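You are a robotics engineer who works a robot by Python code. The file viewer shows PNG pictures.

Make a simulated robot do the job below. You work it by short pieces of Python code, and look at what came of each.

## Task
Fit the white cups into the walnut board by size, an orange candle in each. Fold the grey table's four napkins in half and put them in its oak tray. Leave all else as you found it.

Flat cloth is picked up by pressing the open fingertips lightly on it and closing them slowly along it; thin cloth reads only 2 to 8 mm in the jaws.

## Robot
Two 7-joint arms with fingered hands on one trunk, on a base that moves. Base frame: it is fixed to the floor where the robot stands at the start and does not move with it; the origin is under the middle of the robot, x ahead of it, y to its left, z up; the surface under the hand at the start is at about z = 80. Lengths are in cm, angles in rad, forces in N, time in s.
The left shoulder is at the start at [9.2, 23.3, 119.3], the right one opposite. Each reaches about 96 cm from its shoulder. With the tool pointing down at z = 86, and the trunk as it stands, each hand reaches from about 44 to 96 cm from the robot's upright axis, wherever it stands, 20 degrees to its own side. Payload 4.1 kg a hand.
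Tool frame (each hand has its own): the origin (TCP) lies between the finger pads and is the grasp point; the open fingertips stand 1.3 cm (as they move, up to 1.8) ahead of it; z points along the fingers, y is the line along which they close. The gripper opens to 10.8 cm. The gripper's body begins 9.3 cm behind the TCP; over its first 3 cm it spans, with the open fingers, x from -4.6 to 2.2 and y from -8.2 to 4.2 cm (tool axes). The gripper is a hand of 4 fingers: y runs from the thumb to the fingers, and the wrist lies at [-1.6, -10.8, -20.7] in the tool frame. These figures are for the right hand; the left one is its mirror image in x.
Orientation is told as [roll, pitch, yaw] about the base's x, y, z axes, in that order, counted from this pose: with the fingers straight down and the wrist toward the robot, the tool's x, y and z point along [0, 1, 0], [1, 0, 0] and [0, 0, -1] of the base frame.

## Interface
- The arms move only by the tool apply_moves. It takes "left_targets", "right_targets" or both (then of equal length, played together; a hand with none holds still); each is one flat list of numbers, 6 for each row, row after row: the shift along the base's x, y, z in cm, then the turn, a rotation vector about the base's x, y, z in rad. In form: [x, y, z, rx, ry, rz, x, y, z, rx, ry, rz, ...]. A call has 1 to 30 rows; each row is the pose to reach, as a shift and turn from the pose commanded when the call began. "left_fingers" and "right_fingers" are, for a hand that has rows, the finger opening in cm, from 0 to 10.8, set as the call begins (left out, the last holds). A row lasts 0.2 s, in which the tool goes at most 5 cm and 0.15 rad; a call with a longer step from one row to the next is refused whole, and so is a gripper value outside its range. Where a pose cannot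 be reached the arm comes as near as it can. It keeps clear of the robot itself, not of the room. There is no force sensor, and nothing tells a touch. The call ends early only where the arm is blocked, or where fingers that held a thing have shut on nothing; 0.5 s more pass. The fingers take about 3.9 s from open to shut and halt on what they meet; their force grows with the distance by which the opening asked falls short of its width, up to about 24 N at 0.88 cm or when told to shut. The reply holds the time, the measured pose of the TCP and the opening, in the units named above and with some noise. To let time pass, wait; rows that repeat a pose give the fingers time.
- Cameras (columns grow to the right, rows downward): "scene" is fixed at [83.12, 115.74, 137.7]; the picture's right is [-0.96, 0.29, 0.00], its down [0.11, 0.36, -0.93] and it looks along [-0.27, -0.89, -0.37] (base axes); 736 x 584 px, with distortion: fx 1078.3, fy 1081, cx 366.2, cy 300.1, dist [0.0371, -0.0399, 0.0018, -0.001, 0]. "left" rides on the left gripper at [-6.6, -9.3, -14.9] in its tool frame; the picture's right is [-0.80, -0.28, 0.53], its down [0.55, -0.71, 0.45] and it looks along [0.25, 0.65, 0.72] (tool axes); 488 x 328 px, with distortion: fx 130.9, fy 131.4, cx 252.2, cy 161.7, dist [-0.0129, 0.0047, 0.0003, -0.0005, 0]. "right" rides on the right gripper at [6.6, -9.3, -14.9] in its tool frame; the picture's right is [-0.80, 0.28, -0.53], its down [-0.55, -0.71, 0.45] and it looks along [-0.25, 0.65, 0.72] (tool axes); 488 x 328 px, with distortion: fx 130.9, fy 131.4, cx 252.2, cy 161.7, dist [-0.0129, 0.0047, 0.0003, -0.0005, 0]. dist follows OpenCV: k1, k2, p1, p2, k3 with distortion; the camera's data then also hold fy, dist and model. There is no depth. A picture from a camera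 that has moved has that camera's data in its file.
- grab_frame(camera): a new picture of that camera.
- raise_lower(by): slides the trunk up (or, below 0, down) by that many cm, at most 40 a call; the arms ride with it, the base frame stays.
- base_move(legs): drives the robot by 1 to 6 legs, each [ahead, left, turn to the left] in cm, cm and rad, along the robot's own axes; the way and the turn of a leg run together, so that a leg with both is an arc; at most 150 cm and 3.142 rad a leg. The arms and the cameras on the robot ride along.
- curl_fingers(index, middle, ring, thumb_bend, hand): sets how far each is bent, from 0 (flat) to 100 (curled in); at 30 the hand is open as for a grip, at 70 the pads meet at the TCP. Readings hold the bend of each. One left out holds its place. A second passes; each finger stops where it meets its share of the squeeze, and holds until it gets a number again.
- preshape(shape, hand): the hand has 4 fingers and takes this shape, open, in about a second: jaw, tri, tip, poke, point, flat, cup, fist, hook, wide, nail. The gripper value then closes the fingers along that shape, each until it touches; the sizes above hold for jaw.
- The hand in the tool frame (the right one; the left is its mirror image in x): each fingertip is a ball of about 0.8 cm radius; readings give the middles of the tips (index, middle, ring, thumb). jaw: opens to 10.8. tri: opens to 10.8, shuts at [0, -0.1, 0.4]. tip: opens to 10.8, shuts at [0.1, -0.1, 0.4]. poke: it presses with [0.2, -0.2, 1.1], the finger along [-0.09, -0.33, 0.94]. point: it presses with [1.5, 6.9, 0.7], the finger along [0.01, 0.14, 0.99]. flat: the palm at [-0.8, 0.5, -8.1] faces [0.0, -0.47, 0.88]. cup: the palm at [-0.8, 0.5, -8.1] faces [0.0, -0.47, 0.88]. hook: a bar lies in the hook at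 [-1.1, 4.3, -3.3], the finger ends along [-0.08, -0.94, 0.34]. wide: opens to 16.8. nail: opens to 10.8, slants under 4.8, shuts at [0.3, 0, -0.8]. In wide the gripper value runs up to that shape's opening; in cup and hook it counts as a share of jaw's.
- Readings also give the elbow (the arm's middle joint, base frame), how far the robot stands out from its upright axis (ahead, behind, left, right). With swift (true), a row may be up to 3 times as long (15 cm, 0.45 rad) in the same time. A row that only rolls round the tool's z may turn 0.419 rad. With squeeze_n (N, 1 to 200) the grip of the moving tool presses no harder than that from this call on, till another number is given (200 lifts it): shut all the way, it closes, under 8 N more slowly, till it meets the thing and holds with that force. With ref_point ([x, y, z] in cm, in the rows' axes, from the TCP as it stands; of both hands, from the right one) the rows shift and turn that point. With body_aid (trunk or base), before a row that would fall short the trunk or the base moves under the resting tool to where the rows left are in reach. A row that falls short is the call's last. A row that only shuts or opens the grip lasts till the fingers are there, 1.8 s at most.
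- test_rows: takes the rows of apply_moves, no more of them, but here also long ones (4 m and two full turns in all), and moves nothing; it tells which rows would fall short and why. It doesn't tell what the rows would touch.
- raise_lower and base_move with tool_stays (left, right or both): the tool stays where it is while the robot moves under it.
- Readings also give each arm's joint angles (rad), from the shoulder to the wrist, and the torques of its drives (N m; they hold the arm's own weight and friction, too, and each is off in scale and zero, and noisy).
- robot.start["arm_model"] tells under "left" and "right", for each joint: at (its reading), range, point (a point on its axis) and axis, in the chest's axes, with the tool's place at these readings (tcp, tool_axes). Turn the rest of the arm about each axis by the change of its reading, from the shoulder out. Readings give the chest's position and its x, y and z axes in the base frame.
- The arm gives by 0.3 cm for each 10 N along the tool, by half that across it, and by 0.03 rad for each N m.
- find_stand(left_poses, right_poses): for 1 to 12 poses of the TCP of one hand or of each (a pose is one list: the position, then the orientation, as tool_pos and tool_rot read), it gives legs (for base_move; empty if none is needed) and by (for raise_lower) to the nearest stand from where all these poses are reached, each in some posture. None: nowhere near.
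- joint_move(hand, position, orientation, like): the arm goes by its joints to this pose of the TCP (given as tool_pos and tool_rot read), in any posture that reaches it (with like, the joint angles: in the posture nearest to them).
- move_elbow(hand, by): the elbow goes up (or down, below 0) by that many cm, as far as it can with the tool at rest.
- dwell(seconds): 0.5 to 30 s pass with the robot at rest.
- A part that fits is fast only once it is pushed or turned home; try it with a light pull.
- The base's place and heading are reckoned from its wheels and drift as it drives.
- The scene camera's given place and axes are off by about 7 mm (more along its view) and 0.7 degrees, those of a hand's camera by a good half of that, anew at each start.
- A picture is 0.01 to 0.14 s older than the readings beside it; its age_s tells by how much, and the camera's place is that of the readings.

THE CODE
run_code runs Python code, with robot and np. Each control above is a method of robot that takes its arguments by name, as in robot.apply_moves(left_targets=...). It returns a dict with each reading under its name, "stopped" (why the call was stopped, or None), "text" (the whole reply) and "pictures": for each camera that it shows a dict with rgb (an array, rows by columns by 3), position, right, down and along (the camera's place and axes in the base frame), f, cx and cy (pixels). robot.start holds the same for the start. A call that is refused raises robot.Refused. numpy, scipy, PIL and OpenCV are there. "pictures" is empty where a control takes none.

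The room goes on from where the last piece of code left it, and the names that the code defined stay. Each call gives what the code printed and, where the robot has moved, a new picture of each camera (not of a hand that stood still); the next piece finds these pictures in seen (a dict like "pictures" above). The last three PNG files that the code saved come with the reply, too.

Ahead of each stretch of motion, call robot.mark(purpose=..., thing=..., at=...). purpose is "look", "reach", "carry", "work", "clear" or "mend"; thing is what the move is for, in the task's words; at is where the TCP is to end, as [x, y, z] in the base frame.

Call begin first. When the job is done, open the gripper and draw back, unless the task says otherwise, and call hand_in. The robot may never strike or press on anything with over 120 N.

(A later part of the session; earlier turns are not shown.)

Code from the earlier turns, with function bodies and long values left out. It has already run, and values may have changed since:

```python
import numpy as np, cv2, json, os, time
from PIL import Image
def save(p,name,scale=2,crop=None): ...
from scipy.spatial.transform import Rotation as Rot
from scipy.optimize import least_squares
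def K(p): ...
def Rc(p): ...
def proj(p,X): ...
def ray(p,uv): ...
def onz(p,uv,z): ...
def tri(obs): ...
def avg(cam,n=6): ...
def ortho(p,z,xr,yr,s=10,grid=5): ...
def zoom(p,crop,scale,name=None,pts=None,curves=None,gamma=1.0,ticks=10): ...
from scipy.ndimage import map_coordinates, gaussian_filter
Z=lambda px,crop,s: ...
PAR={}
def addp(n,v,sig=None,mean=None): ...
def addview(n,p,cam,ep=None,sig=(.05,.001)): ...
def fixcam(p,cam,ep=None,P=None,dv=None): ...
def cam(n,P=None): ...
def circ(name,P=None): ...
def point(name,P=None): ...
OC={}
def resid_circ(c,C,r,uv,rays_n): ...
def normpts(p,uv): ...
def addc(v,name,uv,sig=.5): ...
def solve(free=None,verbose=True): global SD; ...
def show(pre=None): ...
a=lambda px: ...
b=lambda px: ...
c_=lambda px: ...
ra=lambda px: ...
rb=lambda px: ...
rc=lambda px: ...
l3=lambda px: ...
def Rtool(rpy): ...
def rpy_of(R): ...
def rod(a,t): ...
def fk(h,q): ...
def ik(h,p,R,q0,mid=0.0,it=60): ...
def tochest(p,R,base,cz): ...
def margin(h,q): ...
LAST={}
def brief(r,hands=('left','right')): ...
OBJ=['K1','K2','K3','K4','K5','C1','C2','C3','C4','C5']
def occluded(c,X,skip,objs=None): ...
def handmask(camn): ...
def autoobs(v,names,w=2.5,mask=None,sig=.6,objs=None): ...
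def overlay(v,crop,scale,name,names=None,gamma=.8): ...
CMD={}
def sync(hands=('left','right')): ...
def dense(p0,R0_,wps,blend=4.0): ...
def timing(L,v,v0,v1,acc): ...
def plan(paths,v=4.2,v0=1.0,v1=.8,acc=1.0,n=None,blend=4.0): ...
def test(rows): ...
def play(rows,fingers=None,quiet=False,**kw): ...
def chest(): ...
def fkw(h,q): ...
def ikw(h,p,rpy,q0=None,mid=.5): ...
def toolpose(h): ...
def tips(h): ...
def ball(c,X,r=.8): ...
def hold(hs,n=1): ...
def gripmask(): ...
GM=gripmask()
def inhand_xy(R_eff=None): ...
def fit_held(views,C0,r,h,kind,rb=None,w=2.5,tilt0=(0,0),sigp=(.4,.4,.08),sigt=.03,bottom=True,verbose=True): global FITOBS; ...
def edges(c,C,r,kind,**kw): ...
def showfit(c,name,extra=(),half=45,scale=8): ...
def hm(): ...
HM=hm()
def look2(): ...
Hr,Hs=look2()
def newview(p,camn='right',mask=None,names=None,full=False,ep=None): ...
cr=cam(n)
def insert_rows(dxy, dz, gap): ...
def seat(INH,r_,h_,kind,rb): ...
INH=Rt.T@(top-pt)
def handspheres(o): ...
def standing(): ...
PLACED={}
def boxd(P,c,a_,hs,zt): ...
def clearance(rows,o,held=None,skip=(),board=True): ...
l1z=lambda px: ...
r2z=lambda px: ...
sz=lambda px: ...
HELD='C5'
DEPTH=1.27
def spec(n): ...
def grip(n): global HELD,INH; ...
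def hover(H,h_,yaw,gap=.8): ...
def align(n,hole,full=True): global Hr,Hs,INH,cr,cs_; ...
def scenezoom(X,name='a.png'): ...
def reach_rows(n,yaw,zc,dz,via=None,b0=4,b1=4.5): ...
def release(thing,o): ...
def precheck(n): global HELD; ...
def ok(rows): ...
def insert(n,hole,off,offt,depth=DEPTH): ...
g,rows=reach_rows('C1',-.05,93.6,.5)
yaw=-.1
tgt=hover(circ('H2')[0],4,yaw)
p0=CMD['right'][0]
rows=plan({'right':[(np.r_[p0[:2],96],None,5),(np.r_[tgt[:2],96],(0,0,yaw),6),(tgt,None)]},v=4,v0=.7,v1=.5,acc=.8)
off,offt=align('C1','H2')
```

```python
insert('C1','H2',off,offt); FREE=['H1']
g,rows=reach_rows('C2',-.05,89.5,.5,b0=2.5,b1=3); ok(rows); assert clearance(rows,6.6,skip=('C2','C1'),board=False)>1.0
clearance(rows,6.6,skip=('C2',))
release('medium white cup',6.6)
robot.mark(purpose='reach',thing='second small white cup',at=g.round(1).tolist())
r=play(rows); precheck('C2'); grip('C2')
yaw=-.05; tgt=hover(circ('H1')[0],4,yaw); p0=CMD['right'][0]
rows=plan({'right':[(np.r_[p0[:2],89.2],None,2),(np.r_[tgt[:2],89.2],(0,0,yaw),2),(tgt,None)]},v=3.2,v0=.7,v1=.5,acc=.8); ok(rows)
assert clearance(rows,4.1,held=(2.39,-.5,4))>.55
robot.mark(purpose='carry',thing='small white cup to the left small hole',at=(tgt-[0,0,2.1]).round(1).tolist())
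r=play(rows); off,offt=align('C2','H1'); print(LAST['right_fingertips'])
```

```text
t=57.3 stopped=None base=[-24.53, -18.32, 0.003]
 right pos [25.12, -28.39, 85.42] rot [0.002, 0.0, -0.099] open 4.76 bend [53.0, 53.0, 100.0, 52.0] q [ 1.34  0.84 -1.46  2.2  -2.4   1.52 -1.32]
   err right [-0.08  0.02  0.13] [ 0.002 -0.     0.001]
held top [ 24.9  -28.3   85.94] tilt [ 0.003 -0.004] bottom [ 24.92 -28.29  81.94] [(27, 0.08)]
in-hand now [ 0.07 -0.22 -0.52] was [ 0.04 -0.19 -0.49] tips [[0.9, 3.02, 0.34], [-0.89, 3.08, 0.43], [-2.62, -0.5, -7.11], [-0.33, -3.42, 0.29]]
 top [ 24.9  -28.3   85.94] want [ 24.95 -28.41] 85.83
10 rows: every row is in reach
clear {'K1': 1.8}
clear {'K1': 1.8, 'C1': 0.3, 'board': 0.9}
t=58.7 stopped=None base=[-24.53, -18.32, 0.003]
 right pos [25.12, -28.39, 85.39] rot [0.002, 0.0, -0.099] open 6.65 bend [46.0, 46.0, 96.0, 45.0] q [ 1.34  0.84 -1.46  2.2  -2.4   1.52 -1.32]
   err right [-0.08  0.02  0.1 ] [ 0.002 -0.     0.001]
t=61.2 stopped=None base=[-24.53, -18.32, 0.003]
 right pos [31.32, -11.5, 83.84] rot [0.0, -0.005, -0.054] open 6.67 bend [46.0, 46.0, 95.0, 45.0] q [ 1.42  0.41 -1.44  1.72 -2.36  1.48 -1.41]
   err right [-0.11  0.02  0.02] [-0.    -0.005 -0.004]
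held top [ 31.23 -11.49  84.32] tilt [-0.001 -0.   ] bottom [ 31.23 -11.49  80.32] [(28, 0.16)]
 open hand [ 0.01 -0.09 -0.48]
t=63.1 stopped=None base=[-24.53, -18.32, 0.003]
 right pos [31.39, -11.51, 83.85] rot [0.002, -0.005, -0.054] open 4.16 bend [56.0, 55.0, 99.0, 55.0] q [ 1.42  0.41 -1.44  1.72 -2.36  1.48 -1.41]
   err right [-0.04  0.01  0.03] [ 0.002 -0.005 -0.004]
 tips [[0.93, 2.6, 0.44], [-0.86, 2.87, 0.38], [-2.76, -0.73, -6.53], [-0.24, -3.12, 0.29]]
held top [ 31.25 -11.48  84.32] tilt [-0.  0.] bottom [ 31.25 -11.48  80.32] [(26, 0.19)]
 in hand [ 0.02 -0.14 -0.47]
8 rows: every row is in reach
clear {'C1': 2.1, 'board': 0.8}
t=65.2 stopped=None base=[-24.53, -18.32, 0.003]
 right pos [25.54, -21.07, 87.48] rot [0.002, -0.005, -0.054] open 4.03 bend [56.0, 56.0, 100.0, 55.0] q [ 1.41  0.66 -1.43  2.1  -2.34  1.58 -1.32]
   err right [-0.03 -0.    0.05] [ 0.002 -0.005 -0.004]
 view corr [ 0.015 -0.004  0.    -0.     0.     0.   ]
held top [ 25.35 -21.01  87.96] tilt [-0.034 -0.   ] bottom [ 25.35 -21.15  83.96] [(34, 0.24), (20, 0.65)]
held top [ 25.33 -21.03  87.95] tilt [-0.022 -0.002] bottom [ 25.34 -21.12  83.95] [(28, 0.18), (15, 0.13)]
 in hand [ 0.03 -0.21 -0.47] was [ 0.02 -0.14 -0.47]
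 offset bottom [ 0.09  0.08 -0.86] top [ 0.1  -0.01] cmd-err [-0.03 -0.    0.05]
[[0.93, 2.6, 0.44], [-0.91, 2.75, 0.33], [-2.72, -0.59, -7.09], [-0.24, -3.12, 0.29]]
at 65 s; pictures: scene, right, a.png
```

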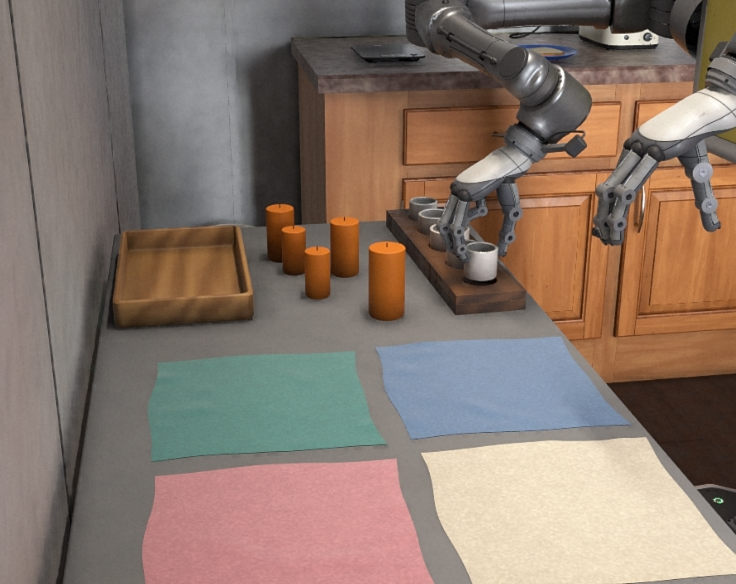

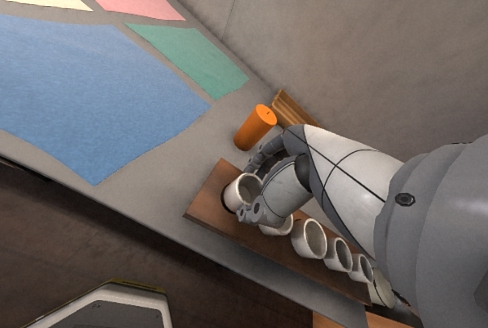

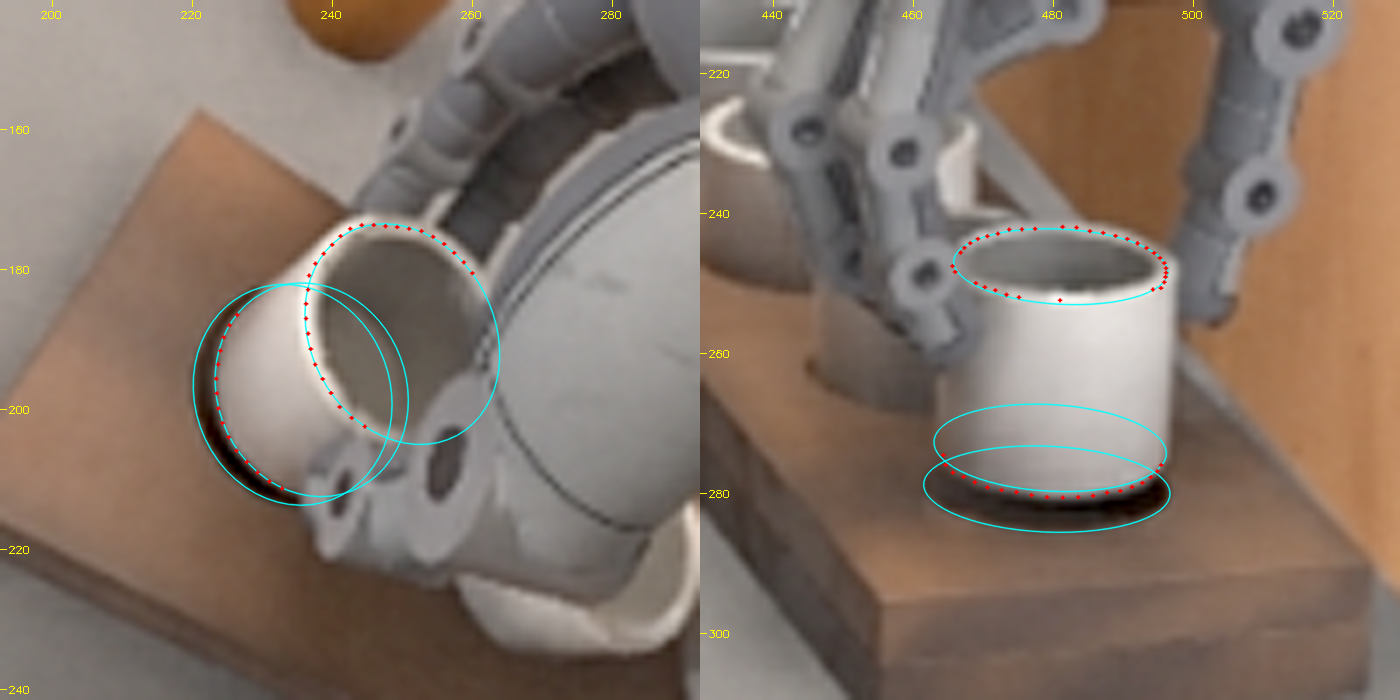

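```python
insert('C2','H1',off+[0.01,-.04,0],offt+[0.01,-.04]); FREE=[]
# cup floor height from the first pictures
for v,n in (('r0','C4'),('r2','C4'),('r3','C4'),('r0','C3'),('r2','C3')):
    c=cam(v); C,r_=circ(n); best=[]
    for f in np.arange(.1,1.2,.05):
        th=np.linspace(0,2*np.pi,72); X=C+[0,0,f-4]+(r_-.2)*np.c_[np.cos(th),np.sin(th),0*th]; D=c['position']-X; Y=X+D/D[:,2:]*(4-f)
        vis=np.hypot(*(Y-C)[:,:2].T)<r_-.7
        u0=proj(c,X[vis]-.1*(X[vis]-C)*[1,1,0]/r_); u1=proj(c,X[vis]+[0,0,.2]); im=c['rgb'][...,1].astype(float)
        okk=~GM[u0[:,1].astype(int),u0[:,0].astype(int)]
        best.append(np.mean((map_coordinates(im,u0.T[::-1],order=1)-map_coordinates(im,u1.T[::-1],order=1))[okk]))
    print(v,n,np.arange(.1,1.2,.05)[np.argmax(best)].round(2),np.max(best).round(1))
for yaw in (-.5,-.3,-.1,0.1,.3):
    g,rows=reach_rows('K2',yaw,93.6,1.0); print(yaw,end=' '); clearance(rows,6.2,skip=('K2','C2'),board=False)
```

```text
t=66.7 stopped=None base=[-24.53, -18.32, 0.003]
 right pos [25.69, -21.03, 85.45] rot [0.002, -0.005, -0.054] open 3.95 bend [56.0, 55.0, 100.0, 55.0] q [ 1.39  0.65 -1.45  2.08 -2.38  1.56 -1.31]
   err right [-0.02  0.03  0.15] [ 0.002 -0.005 -0.004]
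held top [ 25.46 -20.97  85.89] tilt [0.002 0.003] bottom [ 25.45 -20.96  81.89] [(27, 0.13)]
in-hand now [ 0.05 -0.23 -0.44] was [ 0.03 -0.21 -0.47] tips [[0.93, 2.6, 0.44], [-0.91, 2.75, 0.33], [-2.72, -0.59, -7.09], [-0.24, -3.12, 0.29]]
 top [ 25.46 -20.97  85.89] want [ 25.43 -21.04] 85.82
r0 C4 0.4 6.7
r2 C4 0.4 6.7
r3 C4 0.35 12.6
r0 C3 0.3 26.6
r2 C3 0.3 25.2
-0.5 clear {'K1': 3.0}
-0.3 clear {'K1': 2.8}
-0.1 clear {'K1': 2.6}
0.1 clear {'K1': 2.4}
0.3 clear {'K1': 2.2}
at 67 s; pictures: scene, right
```

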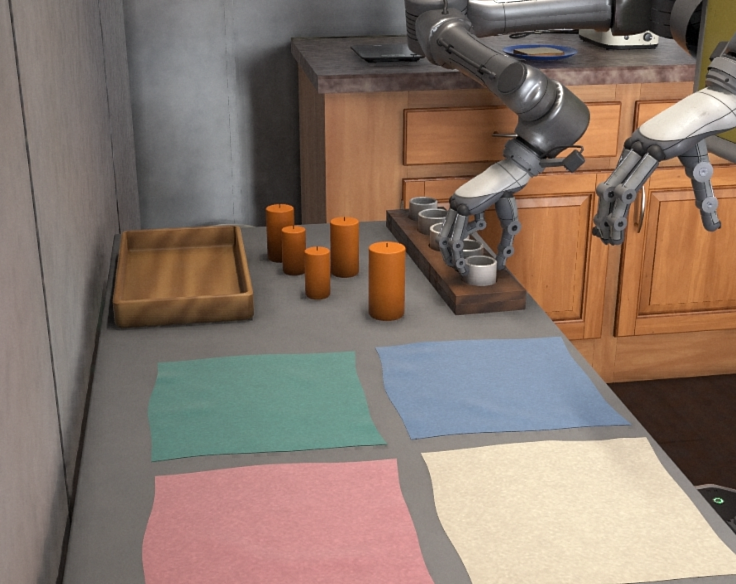

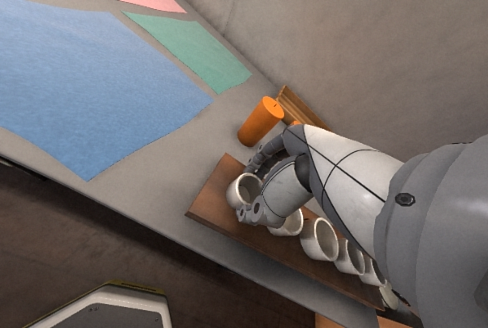

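```python
CUP={'C2':'H1','C1':'H2','C4':'H3','C3':'H4','C5':'H5'}
for n,h in CUP.items(): addp(n+'p',[*PAR[h][:2],PAR[n][2],5.52],[.12,.12,.01,.05])
g,rows=reach_rows('K2',-.15,92.8,1.0); ok(rows); assert clearance(rows,6.2,skip=('K2','C2'),board=False)>1.2
release('small white cup',6.2)
p=avg('right',2); n=newview(p,mask=HM,names=['K1','C2p'])
robot.mark(purpose='reach',thing='small orange candle',at=g.round(1).tolist())
r=play(rows); precheck('K2'); showfit(FITOBS[0][0][0],'b.png',half=60)
CP=[k+'p' for k in CUP]
s=avg('scene',4); addview('s5',s,'scene'); OBJ+=CP
for w in (2,1.6):
    autoobs('s5',CP,w=w,objs=[k for k in OBJ if k[0]=='K']); solve(verbose=False)
show(tuple(CP)+('H',)); overlay('s5',(390,180,530,310),8,'a.png',CP)
```

```text
12 rows: every row is in reach
clear {'K1': 2.1}
t=68.1 stopped=None base=[-24.53, -18.32, 0.003]
 right pos [25.66, -21.01, 85.36] rot [0.002, -0.005, -0.054] open 6.23 bend [47.0, 47.0, 96.0, 47.0] q [ 1.39  0.65 -1.45  2.08 -2.38  1.56 -1.31]
   err right [-0.05  0.05  0.06] [ 0.002 -0.005 -0.004]
t=70.9 stopped=None base=[-24.53, -18.32, 0.003]
 right pos [47.82, -28.78, 86.02] rot [-0.002, -0.002, -0.152] open 6.27 bend [47.0, 47.0, 95.0, 46.0] q [ 1.38  0.73 -1.4   1.43 -2.23  1.15 -1.82]
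   err right [-0.02  0.03  0.02] [-0.002 -0.002 -0.002]
held top [ 47.7  -28.76  87.  ] tilt [-0.  0.] bottom [ 47.7  -28.76  80.3 ] [(7, 0.59)]
 open hand [ 0.   -0.12 -0.98]
H1 [ 25.486 -20.959   2.546] +- [0.049 0.066 0.007]
H2 [ 24.999 -28.335   2.897] +- [0.047 0.065 0.007]
H3 [ 24.469 -36.528   3.247] +- [0.046 0.065 0.007]
H4 [ 23.947 -44.677   2.895] +- [0.046 0.065 0.007]
H5 [ 23.466 -52.047   2.537] +- [0.048 0.067 0.009]
C2p [ 25.494 -20.968   2.19    5.588] +- [0.05  0.068 0.009 0.025]
C1p [ 24.921 -28.442   2.534   5.536] +- [0.059 0.094 0.009 0.036]
C4p [ 24.345 -36.681   2.885   5.569] +- [0.059 0.095 0.009 0.035]
C3p [ 23.866 -44.776   2.532   5.535] +- [0.061 0.097 0.01  0.035]
C5p [ 23.362 -52.204   2.18    5.571] +- [0.063 0.099 0.01  0.035]
at 71 s; pictures: scene, right, b.png, a.png
```

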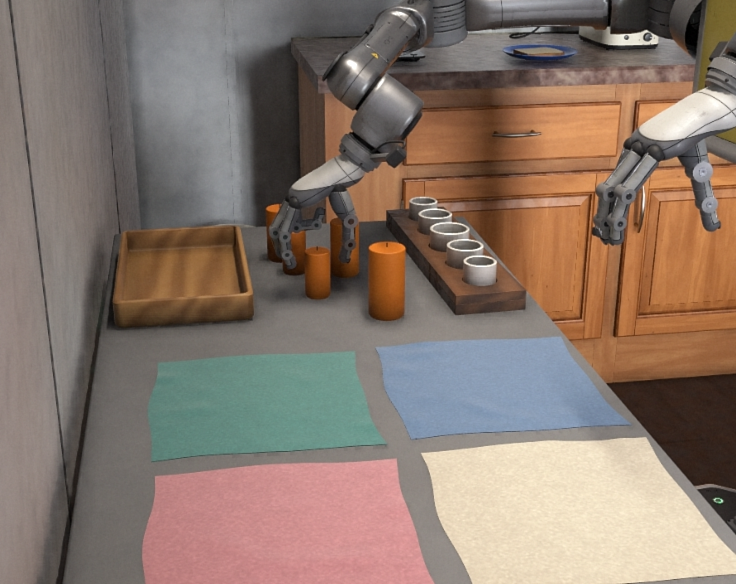

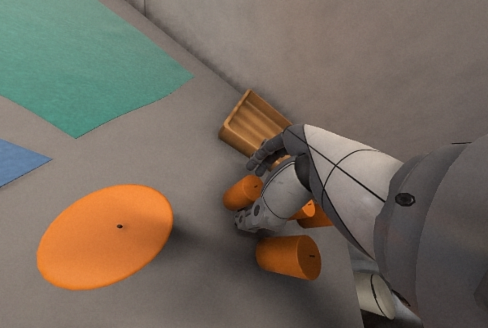

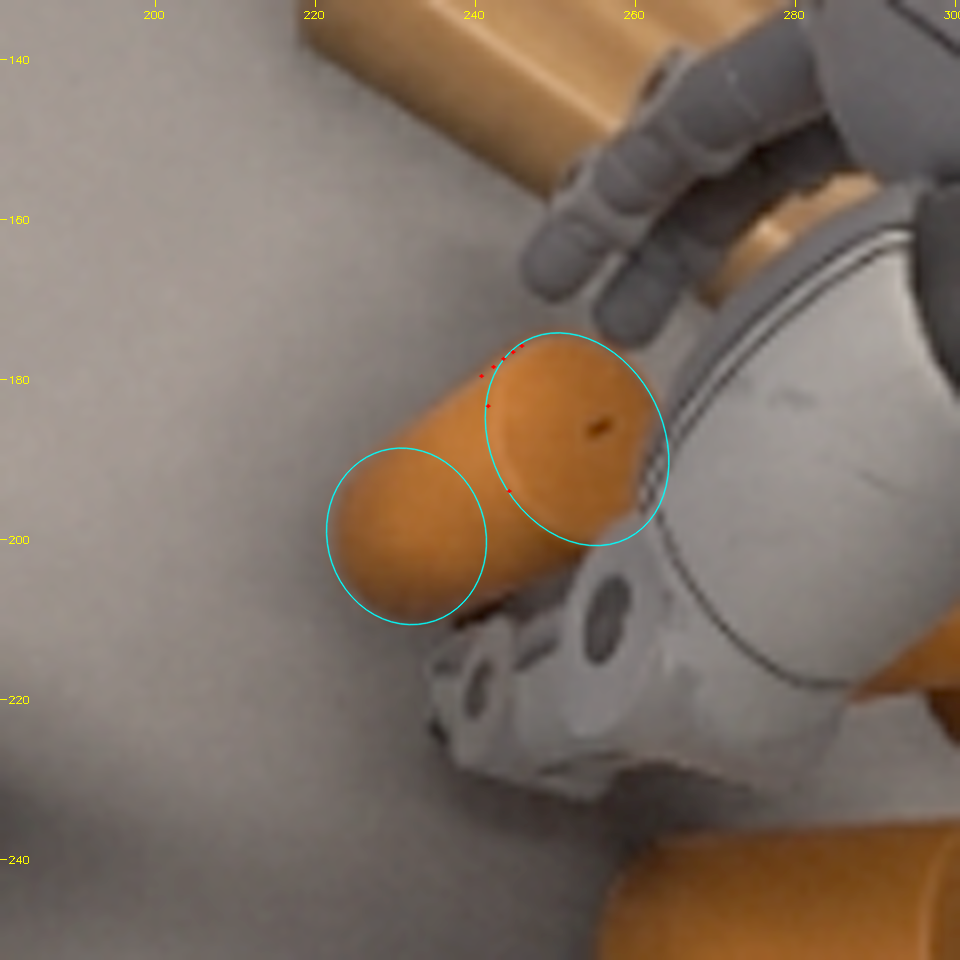

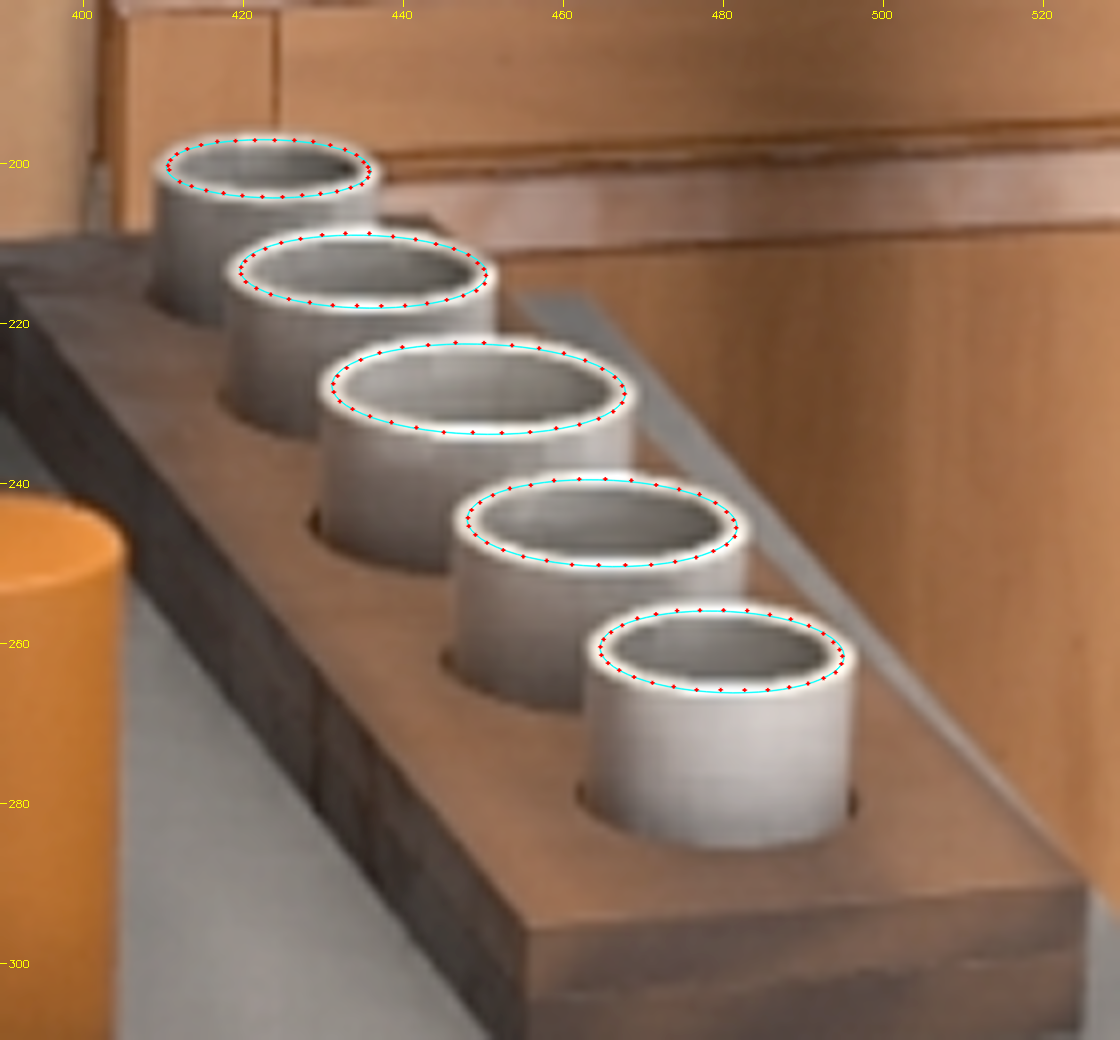

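```python
from scipy.spatial import ConvexHull
TH=np.linspace(0,2*np.pi,72,endpoint=False); EE=np.c_[np.cos(TH),np.sin(TH),0*TH]
def outline(c,x,r,h):
    Rr=Rot.from_rotvec([x[3],x[4],0]).as_matrix(); X=x[:3]+np.r_[r*EE,r*EE-[0,0,h]]@Rr.T; u=proj(c,X); i=ConvexHull(u).vertices
    return u[i],X[i]
def sil_edges(c,x,r,h,w,mask,objs):
    u,X=outline(c,x,r,h); u=np.r_[u,u[:1]]; X=np.r_[X,X[:1]]; al=np.r_[0,np.cumsum(np.linalg.norm(np.diff(u,axis=0),axis=1))]
    ss=np.arange(0,al[-1],1.8); f=lambda A,s_:np.stack([np.interp(s_%al[-1],al,A[:,k]) for k in range(A.shape[1])],1)
    q=f(u,ss); Xq=f(X,ss); tt=f(u,ss+.7)-f(u,ss-.7); tt/=np.linalg.norm(tt,axis=1,keepdims=True); nn=np.c_[tt[:,1],-tt[:,0]]; nn*=np.sign(np.sum(nn*(q-u.mean(0))))
    occ=occluded(c,Xq,HELD,objs); im=c['rgb'].astype(float); s=np.arange(-w-2,w+2.01,.125); out=[]
    for i in np.where(~occ)[0]:
        if mask is not None and mask[int(q[i,1]),int(q[i,0])]: continue
        pr=sum(np.stack([map_coordinates(im[...,ch],(q[i]+s[:,None]*nn[i]+k*tt[i]).T[::-1],order=1) for ch in range(3)],1) for k in (-.6,0,.6))/3
        pr=gaussian_filter(pr,(3,0)); a_=pr[0]; b_=pr[-1]
        if a_[0]<1.9*a_[2] or (b_[0]>1.9*b_[2] and np.linalg.norm(b_-a_)<45) or np.linalg.norm(b_-a_)<25: continue
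        g=np.gradient(pr@(b_-a_)/np.linalg.norm(b_-a_))*8; j=np.argmax(np.where(np.abs(s)<=w,g,-1e9))
        if abs(s[j])>w-.2 or g[j]<8: continue
        m=np.abs(s-s[j])<1.01; ww=np.maximum(g[m]-.6*g[j],0); out.append(q[i]+(ww@s[m]/ww.sum())*nn[i])
    return np.array(out).reshape(-1,2)
def wick(c,x,w=3):
    Rr=Rot.from_rotvec([x[3],x[4],0]).as_matrix(); u=proj(c,x[:3]+.3*Rr[:,2]); u0=np.round(u).astype(int)
    sub=c['rgb'][u0[1]-w:u0[1]+w+1,u0[0]-w:u0[0]+w+1].astype(float); pa=sub[...,0]; d=np.maximum(np.median(pa)-pa-12,0)*(sub[...,0]>1.7*sub[...,2])
    if d.sum()<30: return None
    yy,xx=np.mgrid[-w:w+1,-w:w+1]; return u0+np.array([(d*xx).sum(),(d*yy).sum()])/d.sum()
def fit_candle(views,C0,r,h,sigp=(.3,.3,.04),sigt=.03,tilt0=(0,0),verbose=True):
    x=np.r_[C0,tilt0,np.zeros(len(views))]; x0=x.copy(); objs=[k for k in OBJ if k!=HELD]
    for ww in (3,2,1.5):
        obs=[(c,sil_edges(c,x,r,h,ww,m,objs),sg,wick(c,x) if m is not None else None) for c,m,sg in views]
        def res(x,split=False):
            out=[]; Rr=Rot.from_rotvec([x[3],x[4],0]).as_matrix()
            for k,(c,uv,sg,wk) in enumerate(obs):
                u,_=outline(c,x,r,h); t=np.roll(u,-1,0)-u; nn=np.c_[t[:,1],-t[:,0]]/np.linalg.norm(t,axis=1,keepdims=True); nn*=np.sign(np.sum(nn*(u-u.mean(0))))
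                out.append((((uv[:,None]-u[None])*nn[None]).sum(2).max(1)-x[5+k])/sg)
                if wk is not None: out.append((proj(c,x[:3]+.3*Rr[:,2])-wk)/.25)
            if split: return [(len(o),round(float(np.sqrt(np.mean(o**2))),1)) for o in out]
            return np.concatenate(out+[(x-x0)/np.r_[sigp,sigt,sigt,[.2]*len(obs)]])
        x=least_squares(res,x,loss='soft_l1').x
    Rr=Rot.from_rotvec([x[3],x[4],0]).as_matrix()
    if verbose: print('candle top',x[:3].round(2),'tilt',x[3:5].round(3),'bottom',(x[:3]-h*Rr[:,2]).round(2),'bias',x[5:].round(2),res(x,True))
    global FITOBS; FITOBS=([(o[0],np.r_[o[1],o[3][None]] if o[3] is not None else o[1]) for o in obs],x,r,r,h)
    return x[:3],Rr[:,2]
KM=GM.copy(); _m=np.zeros((328,488),np.uint8); cv2.fillPoly(_m,[np.array([(259,170),(258,190),(250,195),(238,200),(231,208),(230,240),(280,240),(280,170)],np.int32)],1); KM|=_m>0
OBJ[:]=[k for k in OBJ if k[0]=='K']
c=fixcam(avg('right',3),'right'); cs_=fixcam(s,'scene'); print(circ('K2'))
fit_candle([(c,KM,.5)],circ('K2')[0],1.81,6.72); a_=showfit(c,None,half=40,scale=9)
fit_candle([(cs_,None,.5)],circ('K2')[0],1.81,6.72); b_=showfit(cs_,None,half=40,scale=9)
Image.fromarray(np.concatenate([a_,b_],1)).save('a.png')
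```

```text
(array([ 47.76967262, -28.71688799,  87.04068298]), np.float64(1.8203347549555458))
candle top [ 47.82 -28.82  87.05] tilt [0.006 0.004] bottom [ 47.79 -28.78  80.33] bias [0.11] [(37, 0.5), (2, 0.4)]
candle top [ 47.77 -28.5   87.03] tilt [-0.028 -0.008] bottom [ 47.82 -28.68  80.32] bias [0.2] [(69, 0.5)]
at 71 s; pictures: a.png
```

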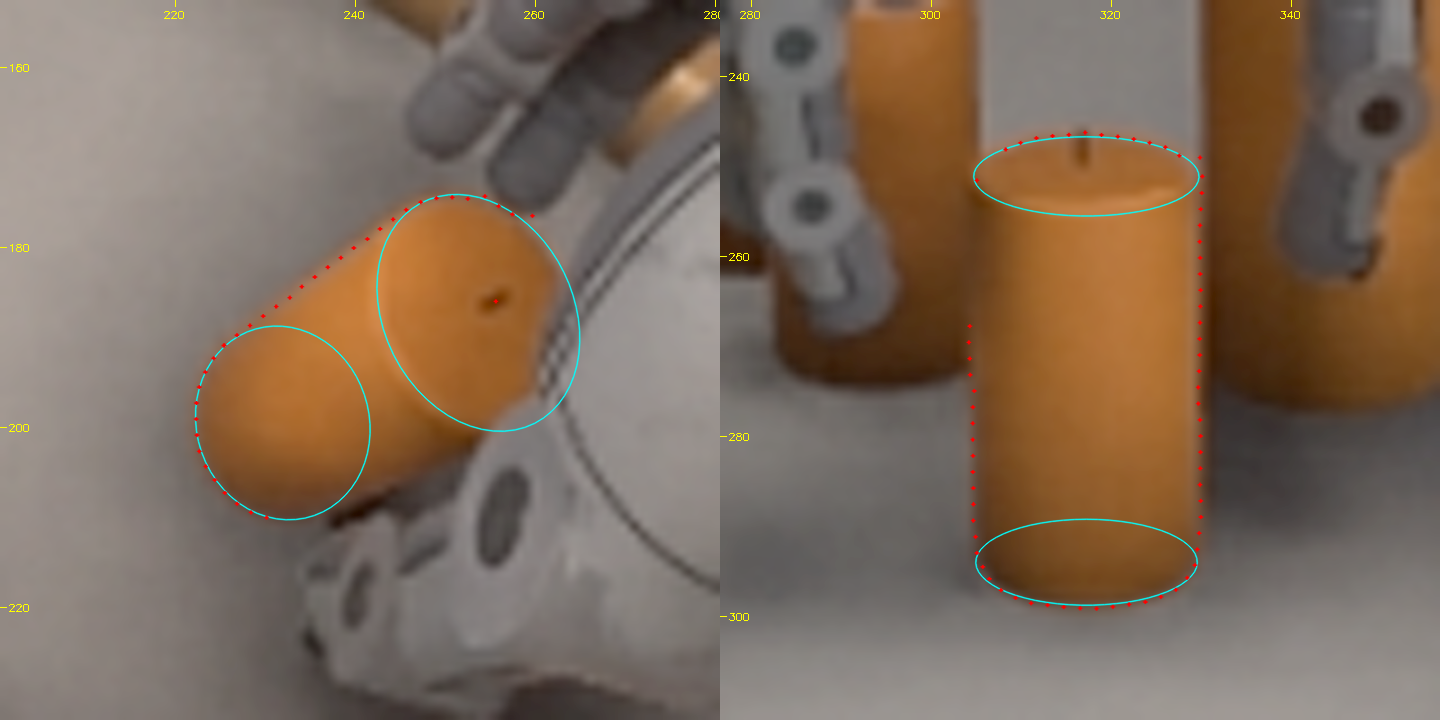

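```python
FLOOR=3.65
def gripK(n):
    global INH,HELD
    HELD=n; r_,h_=PAR[n][2:4]
    r=play(hold('right',1),{'right':0},squeeze_n=10); print(' tips',r['right_fingertips'])
    c=fixcam(avg('right',2),'right'); top,ax=fit_candle([(c,KM,.5)],circ(n)[0],r_,h_,sigp=(.3,.3,.02),sigt=.02)
    pt,Rt=toolpose('right'); INH=Rt.T@(top-pt); print(' in hand',INH.round(2)); OBJ.remove(n)
    assert abs(r['right_opening']-(2*r_-.7))<.6
def precheckK(n):
    global HELD; HELD=n; r_,h_=PAR[n][2:4]
    c=fixcam(avg('right',2),'right'); top,ax=fit_candle([(c,KM,.5)],circ(n)[0],r_,h_,sigp=(.3,.3,.02),sigt=.005)
    pt,Rt=toolpose('right'); d=Rt.T@(top-pt); print(' open hand',d.round(2)); assert np.abs(d[:2]).max()<.45
def alignK(n,cup):
    global INH,Hr,Hs,cr,cs_,AX
    r_,h_=PAR[n][2:4]; Hr,Hs=look2(); pt,Rt=toolpose('right')
    c=fixcam(Hr,'right'); u,_=outline(c,np.r_[pt+Rt@INH,0,0],r_+.15,h_); m=np.zeros((328,488),np.uint8); cv2.fillPoly(m,[u.round().astype(np.int32)],1)
    v=newview(Hr,mask=KM|(m>0)|handmask('right'),names=OBJ+[k for k in CP if k not in FILLED],full=True); cr=cam(v); cs_=fixcam(Hs,'scene'); print(' view corr',PAR['v_'+v].round(3),'rim pts',len(OC.get((v,cup),[[]])[0]))
    H,rH=circ(cup); ex=[(H,rH)]
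    fit_candle([(cr,KM,.5)],pt+Rt@INH,r_,h_)
    top,ax=fit_candle([(cr,KM,.5),(cs_,None,.7)],pt+Rt@INH,r_,h_)
    Image.fromarray(np.concatenate([showfit(cr,None,ex,45,8),showfit(cs_,None,ex,45,8)],1)).save('a.png')
    print(' in hand',(Rt.T@(top-pt)).round(2),'was',INH.round(2)); INH=Rt.T@(top-pt); AX=ax
    off=H-(top-h_*ax); print(' cup',H.round(2),'offset bottom',off.round(2),'top',(H-top)[:2].round(2),'cmd-err',(pt-CMD['right'][0]).round(2)); return off,(H-top)[:2]
FILLED=[]
gripK('K2')
yaw=-.1; h_=PAR['K2'][3]; tgt=hover(circ('C2p')[0],h_,yaw); p0=CMD['right'][0]; zc=tgt[2]+1.3
rows=plan({'right':[(np.r_[p0[:2],zc],None,5),([36,-27,zc],None,6),(np.r_[tgt[:2],zc],(0,0,yaw),1.5),(tgt,None)]},v=3.6,v0=.7,v1=.5,acc=.8); ok(rows)
assert clearance(rows,3,held=(1.82,-1,h_))>.55
robot.mark(purpose='carry',thing='small orange candle to the left small cup',at=(tgt-[0,0,4.4]).round(1).tolist())
r=play(rows); off,offt=alignK('K2','C2p'); print(LAST['right_fingertips'])
```

```text
t=73.0 stopped=None base=[-24.53, -18.32, 0.003]
 right pos [47.8, -28.75, 86.05] rot [-0.002, -0.002, -0.152] open 2.85 bend [62.0, 61.0, 98.0, 56.0] q [ 1.38  0.73 -1.4   1.43 -2.23  1.16 -1.82]
   err right [-0.04  0.06  0.05] [-0.002 -0.002 -0.002]
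 tips [[1.03, 1.8, 0.38], [-0.97, 1.93, 0.52], [-2.72, -0.65, -6.41], [-0.2, -2.71, 0.31]]
candle top [ 47.48 -28.74  87.04] tilt [0.018 0.01 ] bottom [ 47.41 -28.62  80.35] bias [0.03] [(38, 0.3), (2, 1.2)]
 in hand [-0.04 -0.32 -0.99]
12 rows: every row is in reach
clear {'C1': 2.9, 'C2': 0.9}
t=75.9 stopped=None base=[-24.53, -18.32, 0.003]
 right pos [25.76, -20.96, 92.51] rot [0.002, 0.002, -0.103] open 2.6 bend [62.0, 61.0, 100.0, 57.0] q [ 1.5   0.69 -1.36  2.11 -2.21  1.63 -1.31]
   err right [-0.05  0.    0.07] [ 0.002  0.002 -0.003]
 view corr [ 0.038 -0.     0.01  -0.     0.    -0.   ] rim pts 15
candle top [ 25.45 -21.07  93.51] tilt [0.072 0.062] bottom [ 25.04 -20.6   86.84] bias [0.09] [(35, 0.6), (2, 0.1)]
candle top [ 25.43 -21.06  93.42] tilt [0.015 0.023] bottom [ 25.28 -20.96  86.73] bias [0.38 0.32] [(20, 0.9), (2, 2.2), (70, 0.5)]
 in hand [-0.13 -0.32 -0.91] was [-0.04 -0.32 -0.99]
 cup [ 25.48 -20.99  85.92] offset bottom [ 0.2  -0.03 -0.81] top [0.04 0.06] cmd-err [-0.05  0.    0.07]
[[1.03, 1.8, 0.38], [-0.97, 1.93, 0.52], [-2.71, -0.47, -7.1], [-0.2, -2.71, 0.31]]
at 76 s; pictures: scene, right, a.png
```

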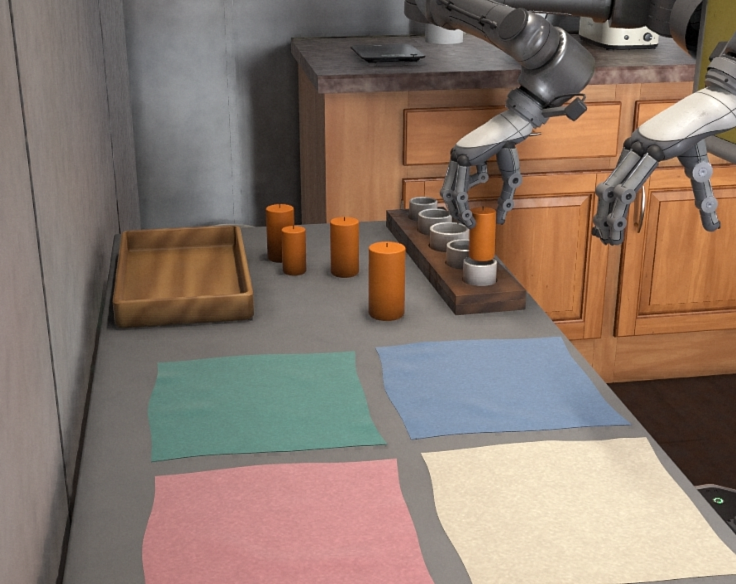

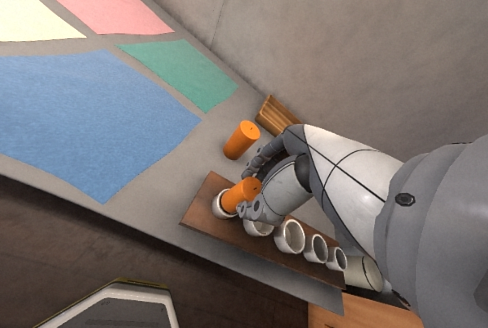

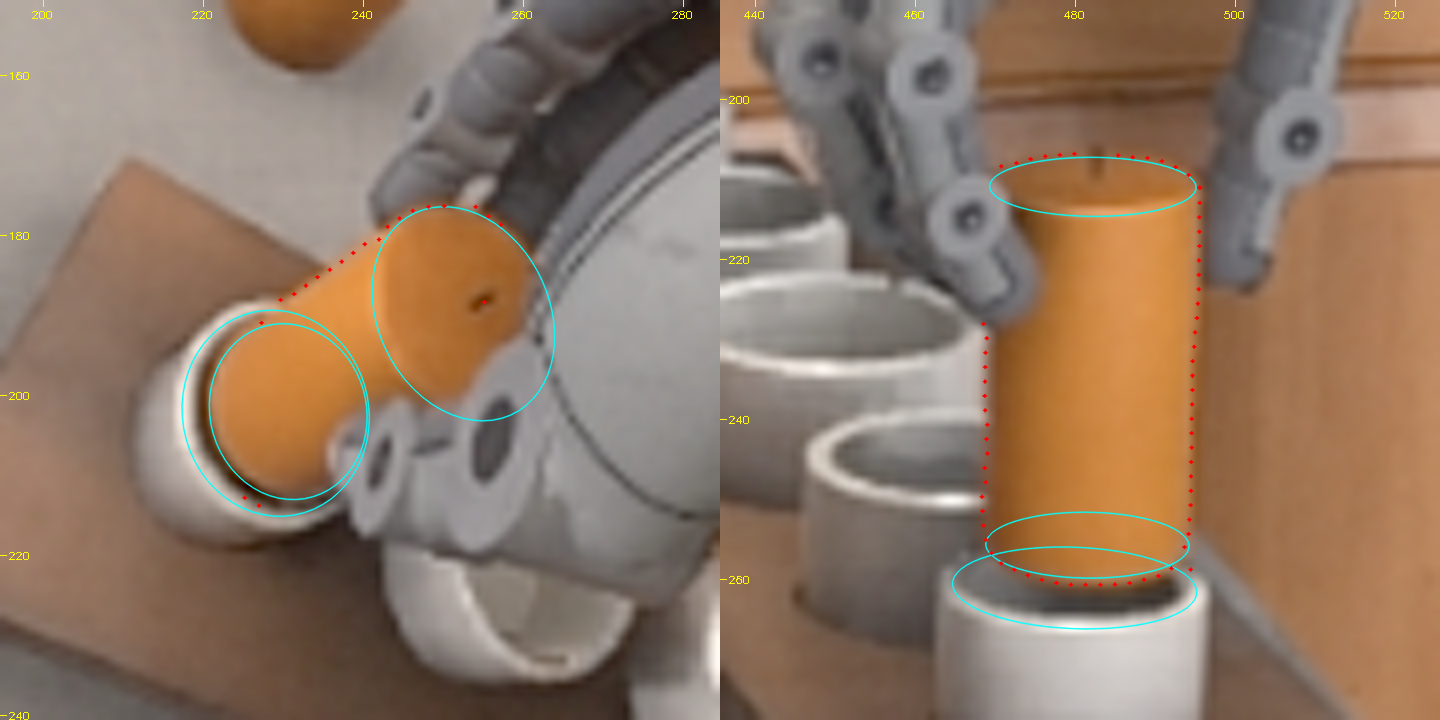

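```python
def sil_edges(c,x,r,h,w,mask,objs):
    u,X=outline(c,x,r,h); u=np.r_[u,u[:1]]; X=np.r_[X,X[:1]]; al=np.r_[0,np.cumsum(np.linalg.norm(np.diff(u,axis=0),axis=1))]
    ss=np.arange(0,al[-1],1.8); f=lambda A,s_:np.stack([np.interp(s_%al[-1],al,A[:,k]) for k in range(A.shape[1])],1)
    q=f(u,ss); Xq=f(X,ss); tt=f(u,ss+.7)-f(u,ss-.7); tt/=np.linalg.norm(tt,axis=1,keepdims=True); nn=np.c_[tt[:,1],-tt[:,0]]; nn*=np.sign(np.sum(nn*(q-u.mean(0))))
    occ=occluded(c,Xq,HELD,objs); im=c['rgb'].astype(float); s=np.arange(-w-2,w+2.01,.125); out=[]
    for i in np.where(~occ)[0]:
        if mask is not None and mask[int(q[i,1]),int(q[i,0])]: continue
        pr=sum(np.stack([map_coordinates(im[...,ch],(q[i]+s[:,None]*nn[i]+k*tt[i]).T[::-1],order=1) for ch in range(3)],1) for k in (-.6,0,.6))/3
        pr=gaussian_filter(pr,(3,0)); a_=pr[0]; o=pr[:,0]-pr[:,2]
        if a_[0]<1.9*a_[2] or o[0]-o[-1]<22: continue
        g=-np.gradient(o)*8; j=np.argmax(np.where(np.abs(s)<=w,g,-1e9))
        if abs(s[j])>w-.2 or g[j]<8: continue
        m=np.abs(s-s[j])<1.26; ww=np.maximum(g[m]-.6*g[j],0); out.append(q[i]+(ww@s[m]/ww.sum())*nn[i])
    return np.array(out).reshape(-1,2)
_m=np.zeros((328,488),np.uint8); cv2.fillPoly(_m,[np.array([(240,170),(241,181),(250,178),(262,180),(262,160)],np.int32)],1); KM2=KM|(_m>0)
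pt,Rt=toolpose('right'); H,rH=circ('C2p'); r_,h_=PAR['K2'][2:4]; INH[2]=-.99
fit_candle([(c,KM2,.5)],circ('K2')[0],r_,h_) if False else None
fit_candle([(cr,KM2,.5)],pt+Rt@INH,r_,h_)
fit_candle([(cs_,None,.5)],pt+Rt@INH,r_,h_,sigp=(.3,.1,.04))
top,ax=fit_candle([(cr,KM2,.5),(cs_,None,.7)],pt+Rt@INH,r_,h_); ex=[(H,rH)]
Image.fromarray(np.concatenate([showfit(cr,None,ex,35,10),showfit(cs_,None,ex,35,10)],1)).save('a.png')
off=H-(top-h_*ax); offt=(H-top)[:2]; print(off,offt)
```

```text
candle top [ 25.47 -21.08  93.5 ] tilt [0.022 0.011] bottom [ 25.4  -20.93  86.81] bias [0.05] [(25, 0.2), (2, 0.3)]
candle top [ 25.47 -20.79  93.45] tilt [-0.025  0.023] bottom [ 25.32 -20.96  86.76] bias [0.07] [(71, 0.7)]
candle top [ 25.42 -20.96  93.46] tilt [0.01  0.008] bottom [ 25.37 -20.89  86.77] bias [-0.24  0.11] [(27, 0.2), (2, 3.2), (71, 0.6)]
[ 0.10913905 -0.10366095 -0.8461651 ] [ 0.0559779  -0.03562944]
at 76 s; pictures: a.png
```

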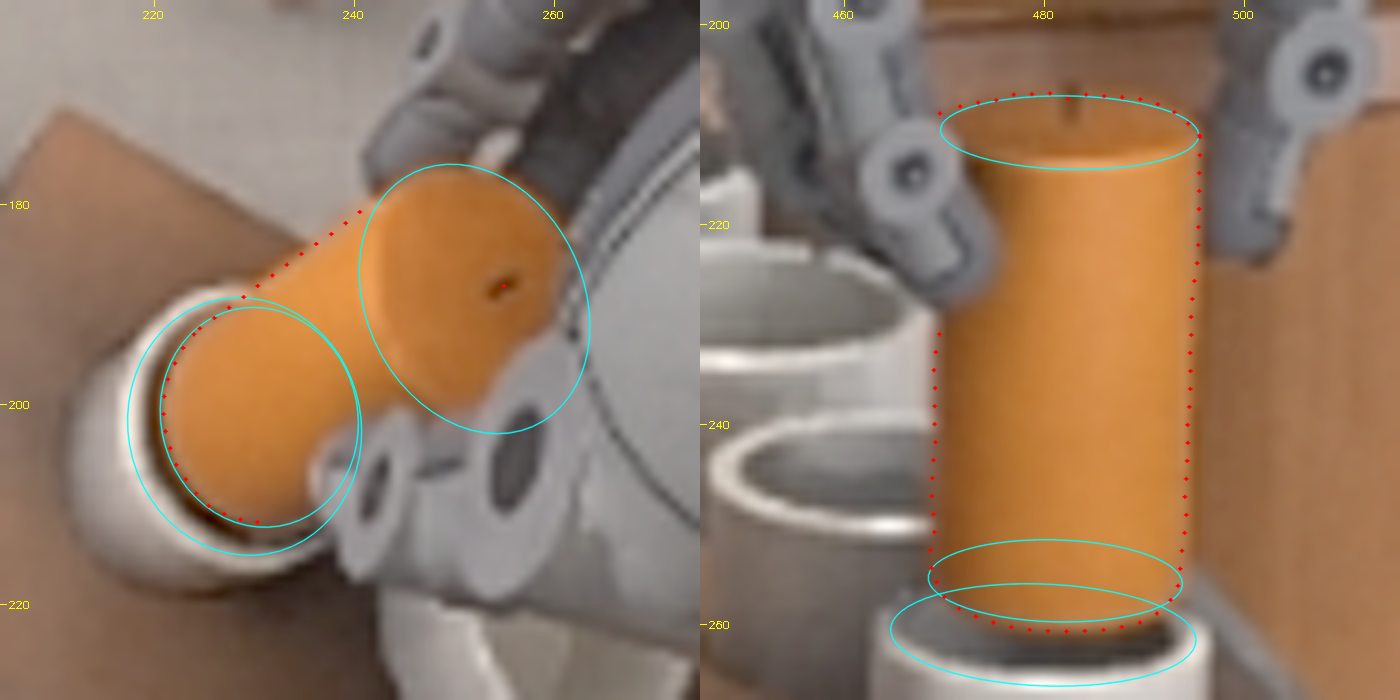

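```python
def insertK(n,cup,off,offt):
    r_,h_=PAR[n][2:4]; gap=-off[2]; dz=-(gap+FLOOR)
    zs=np.r_[-gap*.35,-gap*.75,-gap-.3,-gap-1.0,-gap-1.9,-gap-2.8,-gap-3.35,dz]; x=np.zeros((len(zs),6)); x[:,2]=zs
    f=np.clip((-zs-gap)/FLOOR,0,1)[:,None]*.3; x[:,:2]=off[:2]*(1-f)+offt*f+[.03,-.03]; x[0,:2]*=.8
    r=play({'right':x}); pt,Rt=toolpose('right'); c=fixcam(avg('right',2),'right'); H=circ(cup)[0]
    u=wick(c,np.r_[pt+Rt@INH,0,0],4); print(' wick shift px',None if u is None else (u-proj(c,pt+Rt@INH+[0,0,.3])).round(1),'tips',r['right_fingertips'])
    s=avg('scene',2); cs_=fixcam(s,'scene'); top=pt+Rt@INH; print(' top',top.round(2),'want',H[:2].round(2),round(H[2]-FLOOR+h_,2))
    u=proj(cs_,top).astype(int); zoom(s,(u[0]-45,u[1]-25,u[0]+45,u[1]+70),8,'b.png',curves=[proj(cs_,top+r_*EE)],gamma=.7,ticks=20)
    PLACED[n]=(H[0],H[1],r_,H[2]-FLOOR+h_+.6); FILLED.append(cup)
top,ax=fit_candle([(cr,KM2,.5)],pt+Rt@INH,r_,h_); INH=Rt.T@(top-pt)
insertK('K2','C2p',np.array([.1,-.05,-.85]),np.array([.03,.05]))
```

```text
candle top [ 25.47 -21.08  93.5 ] tilt [0.022 0.011] bottom [ 25.4  -20.93  86.81] bias [0.05] [(25, 0.2), (2, 0.3)]
t=78.0 stopped=None base=[-24.53, -18.32, 0.003]
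 right pos [25.84, -21.01, 88.12] rot [0.0, -0.005, -0.103] open 2.58 bend [63.0, 62.0, 100.0, 57.0] q [ 1.44  0.65 -1.43  2.09 -2.31  1.6  -1.28]
   err right [-0.08  0.    0.18] [-0.001 -0.005 -0.003]
 wick shift px [1.2 1. ] tips [[0.96, 1.74, 0.48], [-0.88, 1.89, 0.42], [-2.71, -0.47, -7.1], [-0.2, -2.71, 0.31]]
 top [ 25.54 -21.13  89.11] want [ 25.48 -20.99] 88.97
at 78 s; pictures: scene, right, b.png
```

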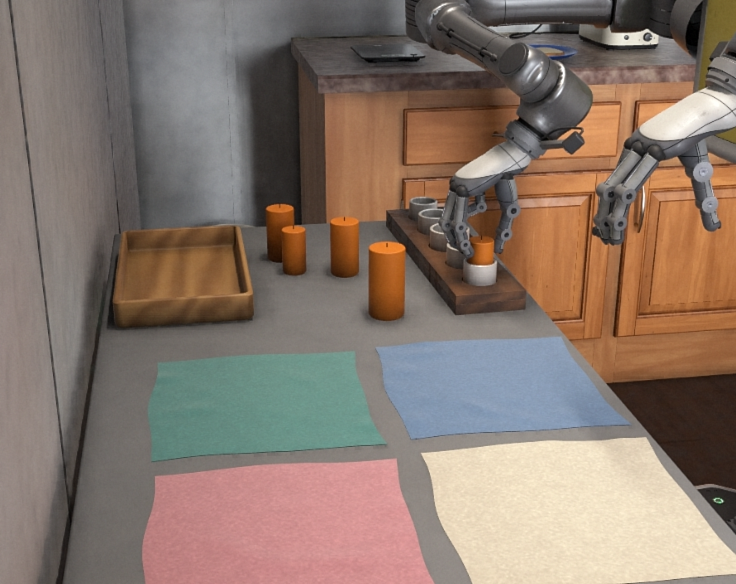

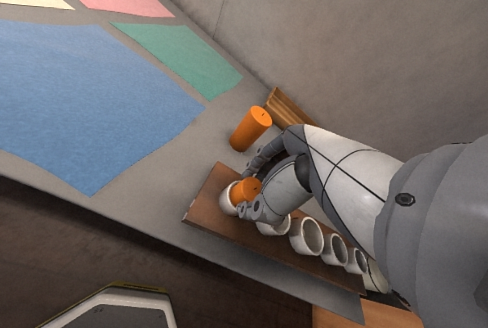

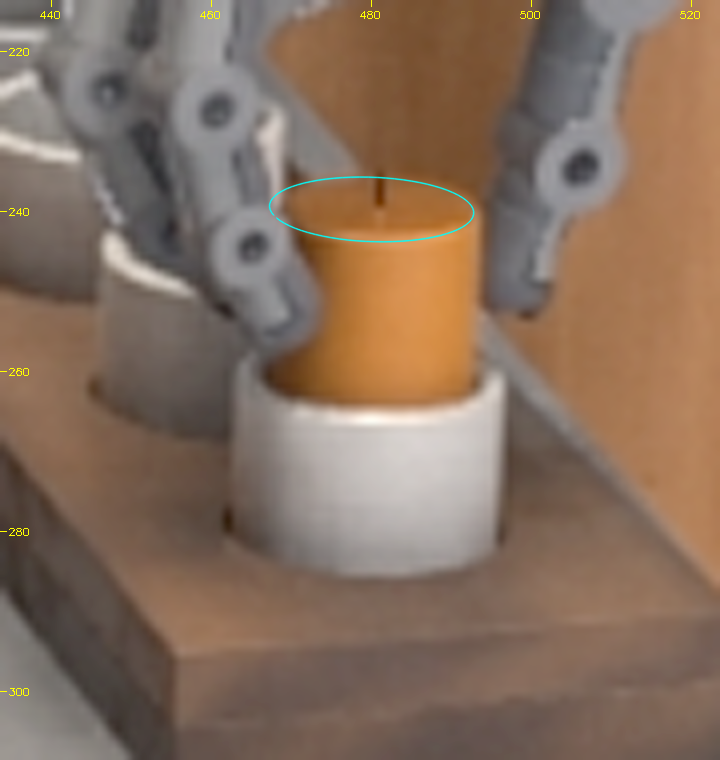

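```python
KM=KM2
for yaw in (-.1,0.1,.3,.45):
    g,rows=reach_rows('K3',yaw,92.8,1.0,b0=2.5,b1=3); print(yaw,end=' '); clearance(rows,6.2,skip=('K3','K2','C2'),board=False)
clearance(rows,6.2,skip=('K3',),board=False); test(rows);
```

```text
-0.1 clear {'K4': 0.1}
0.1 clear {'K4': 0.5}
0.3 clear {'K4': 1.3}
0.45 clear {'K4': 2.0}
clear {'K4': 2.0, 'C2': 1.2, 'K2': 0.9}
11 rows: every row is in reach
at 78 s; pictures: scene
```

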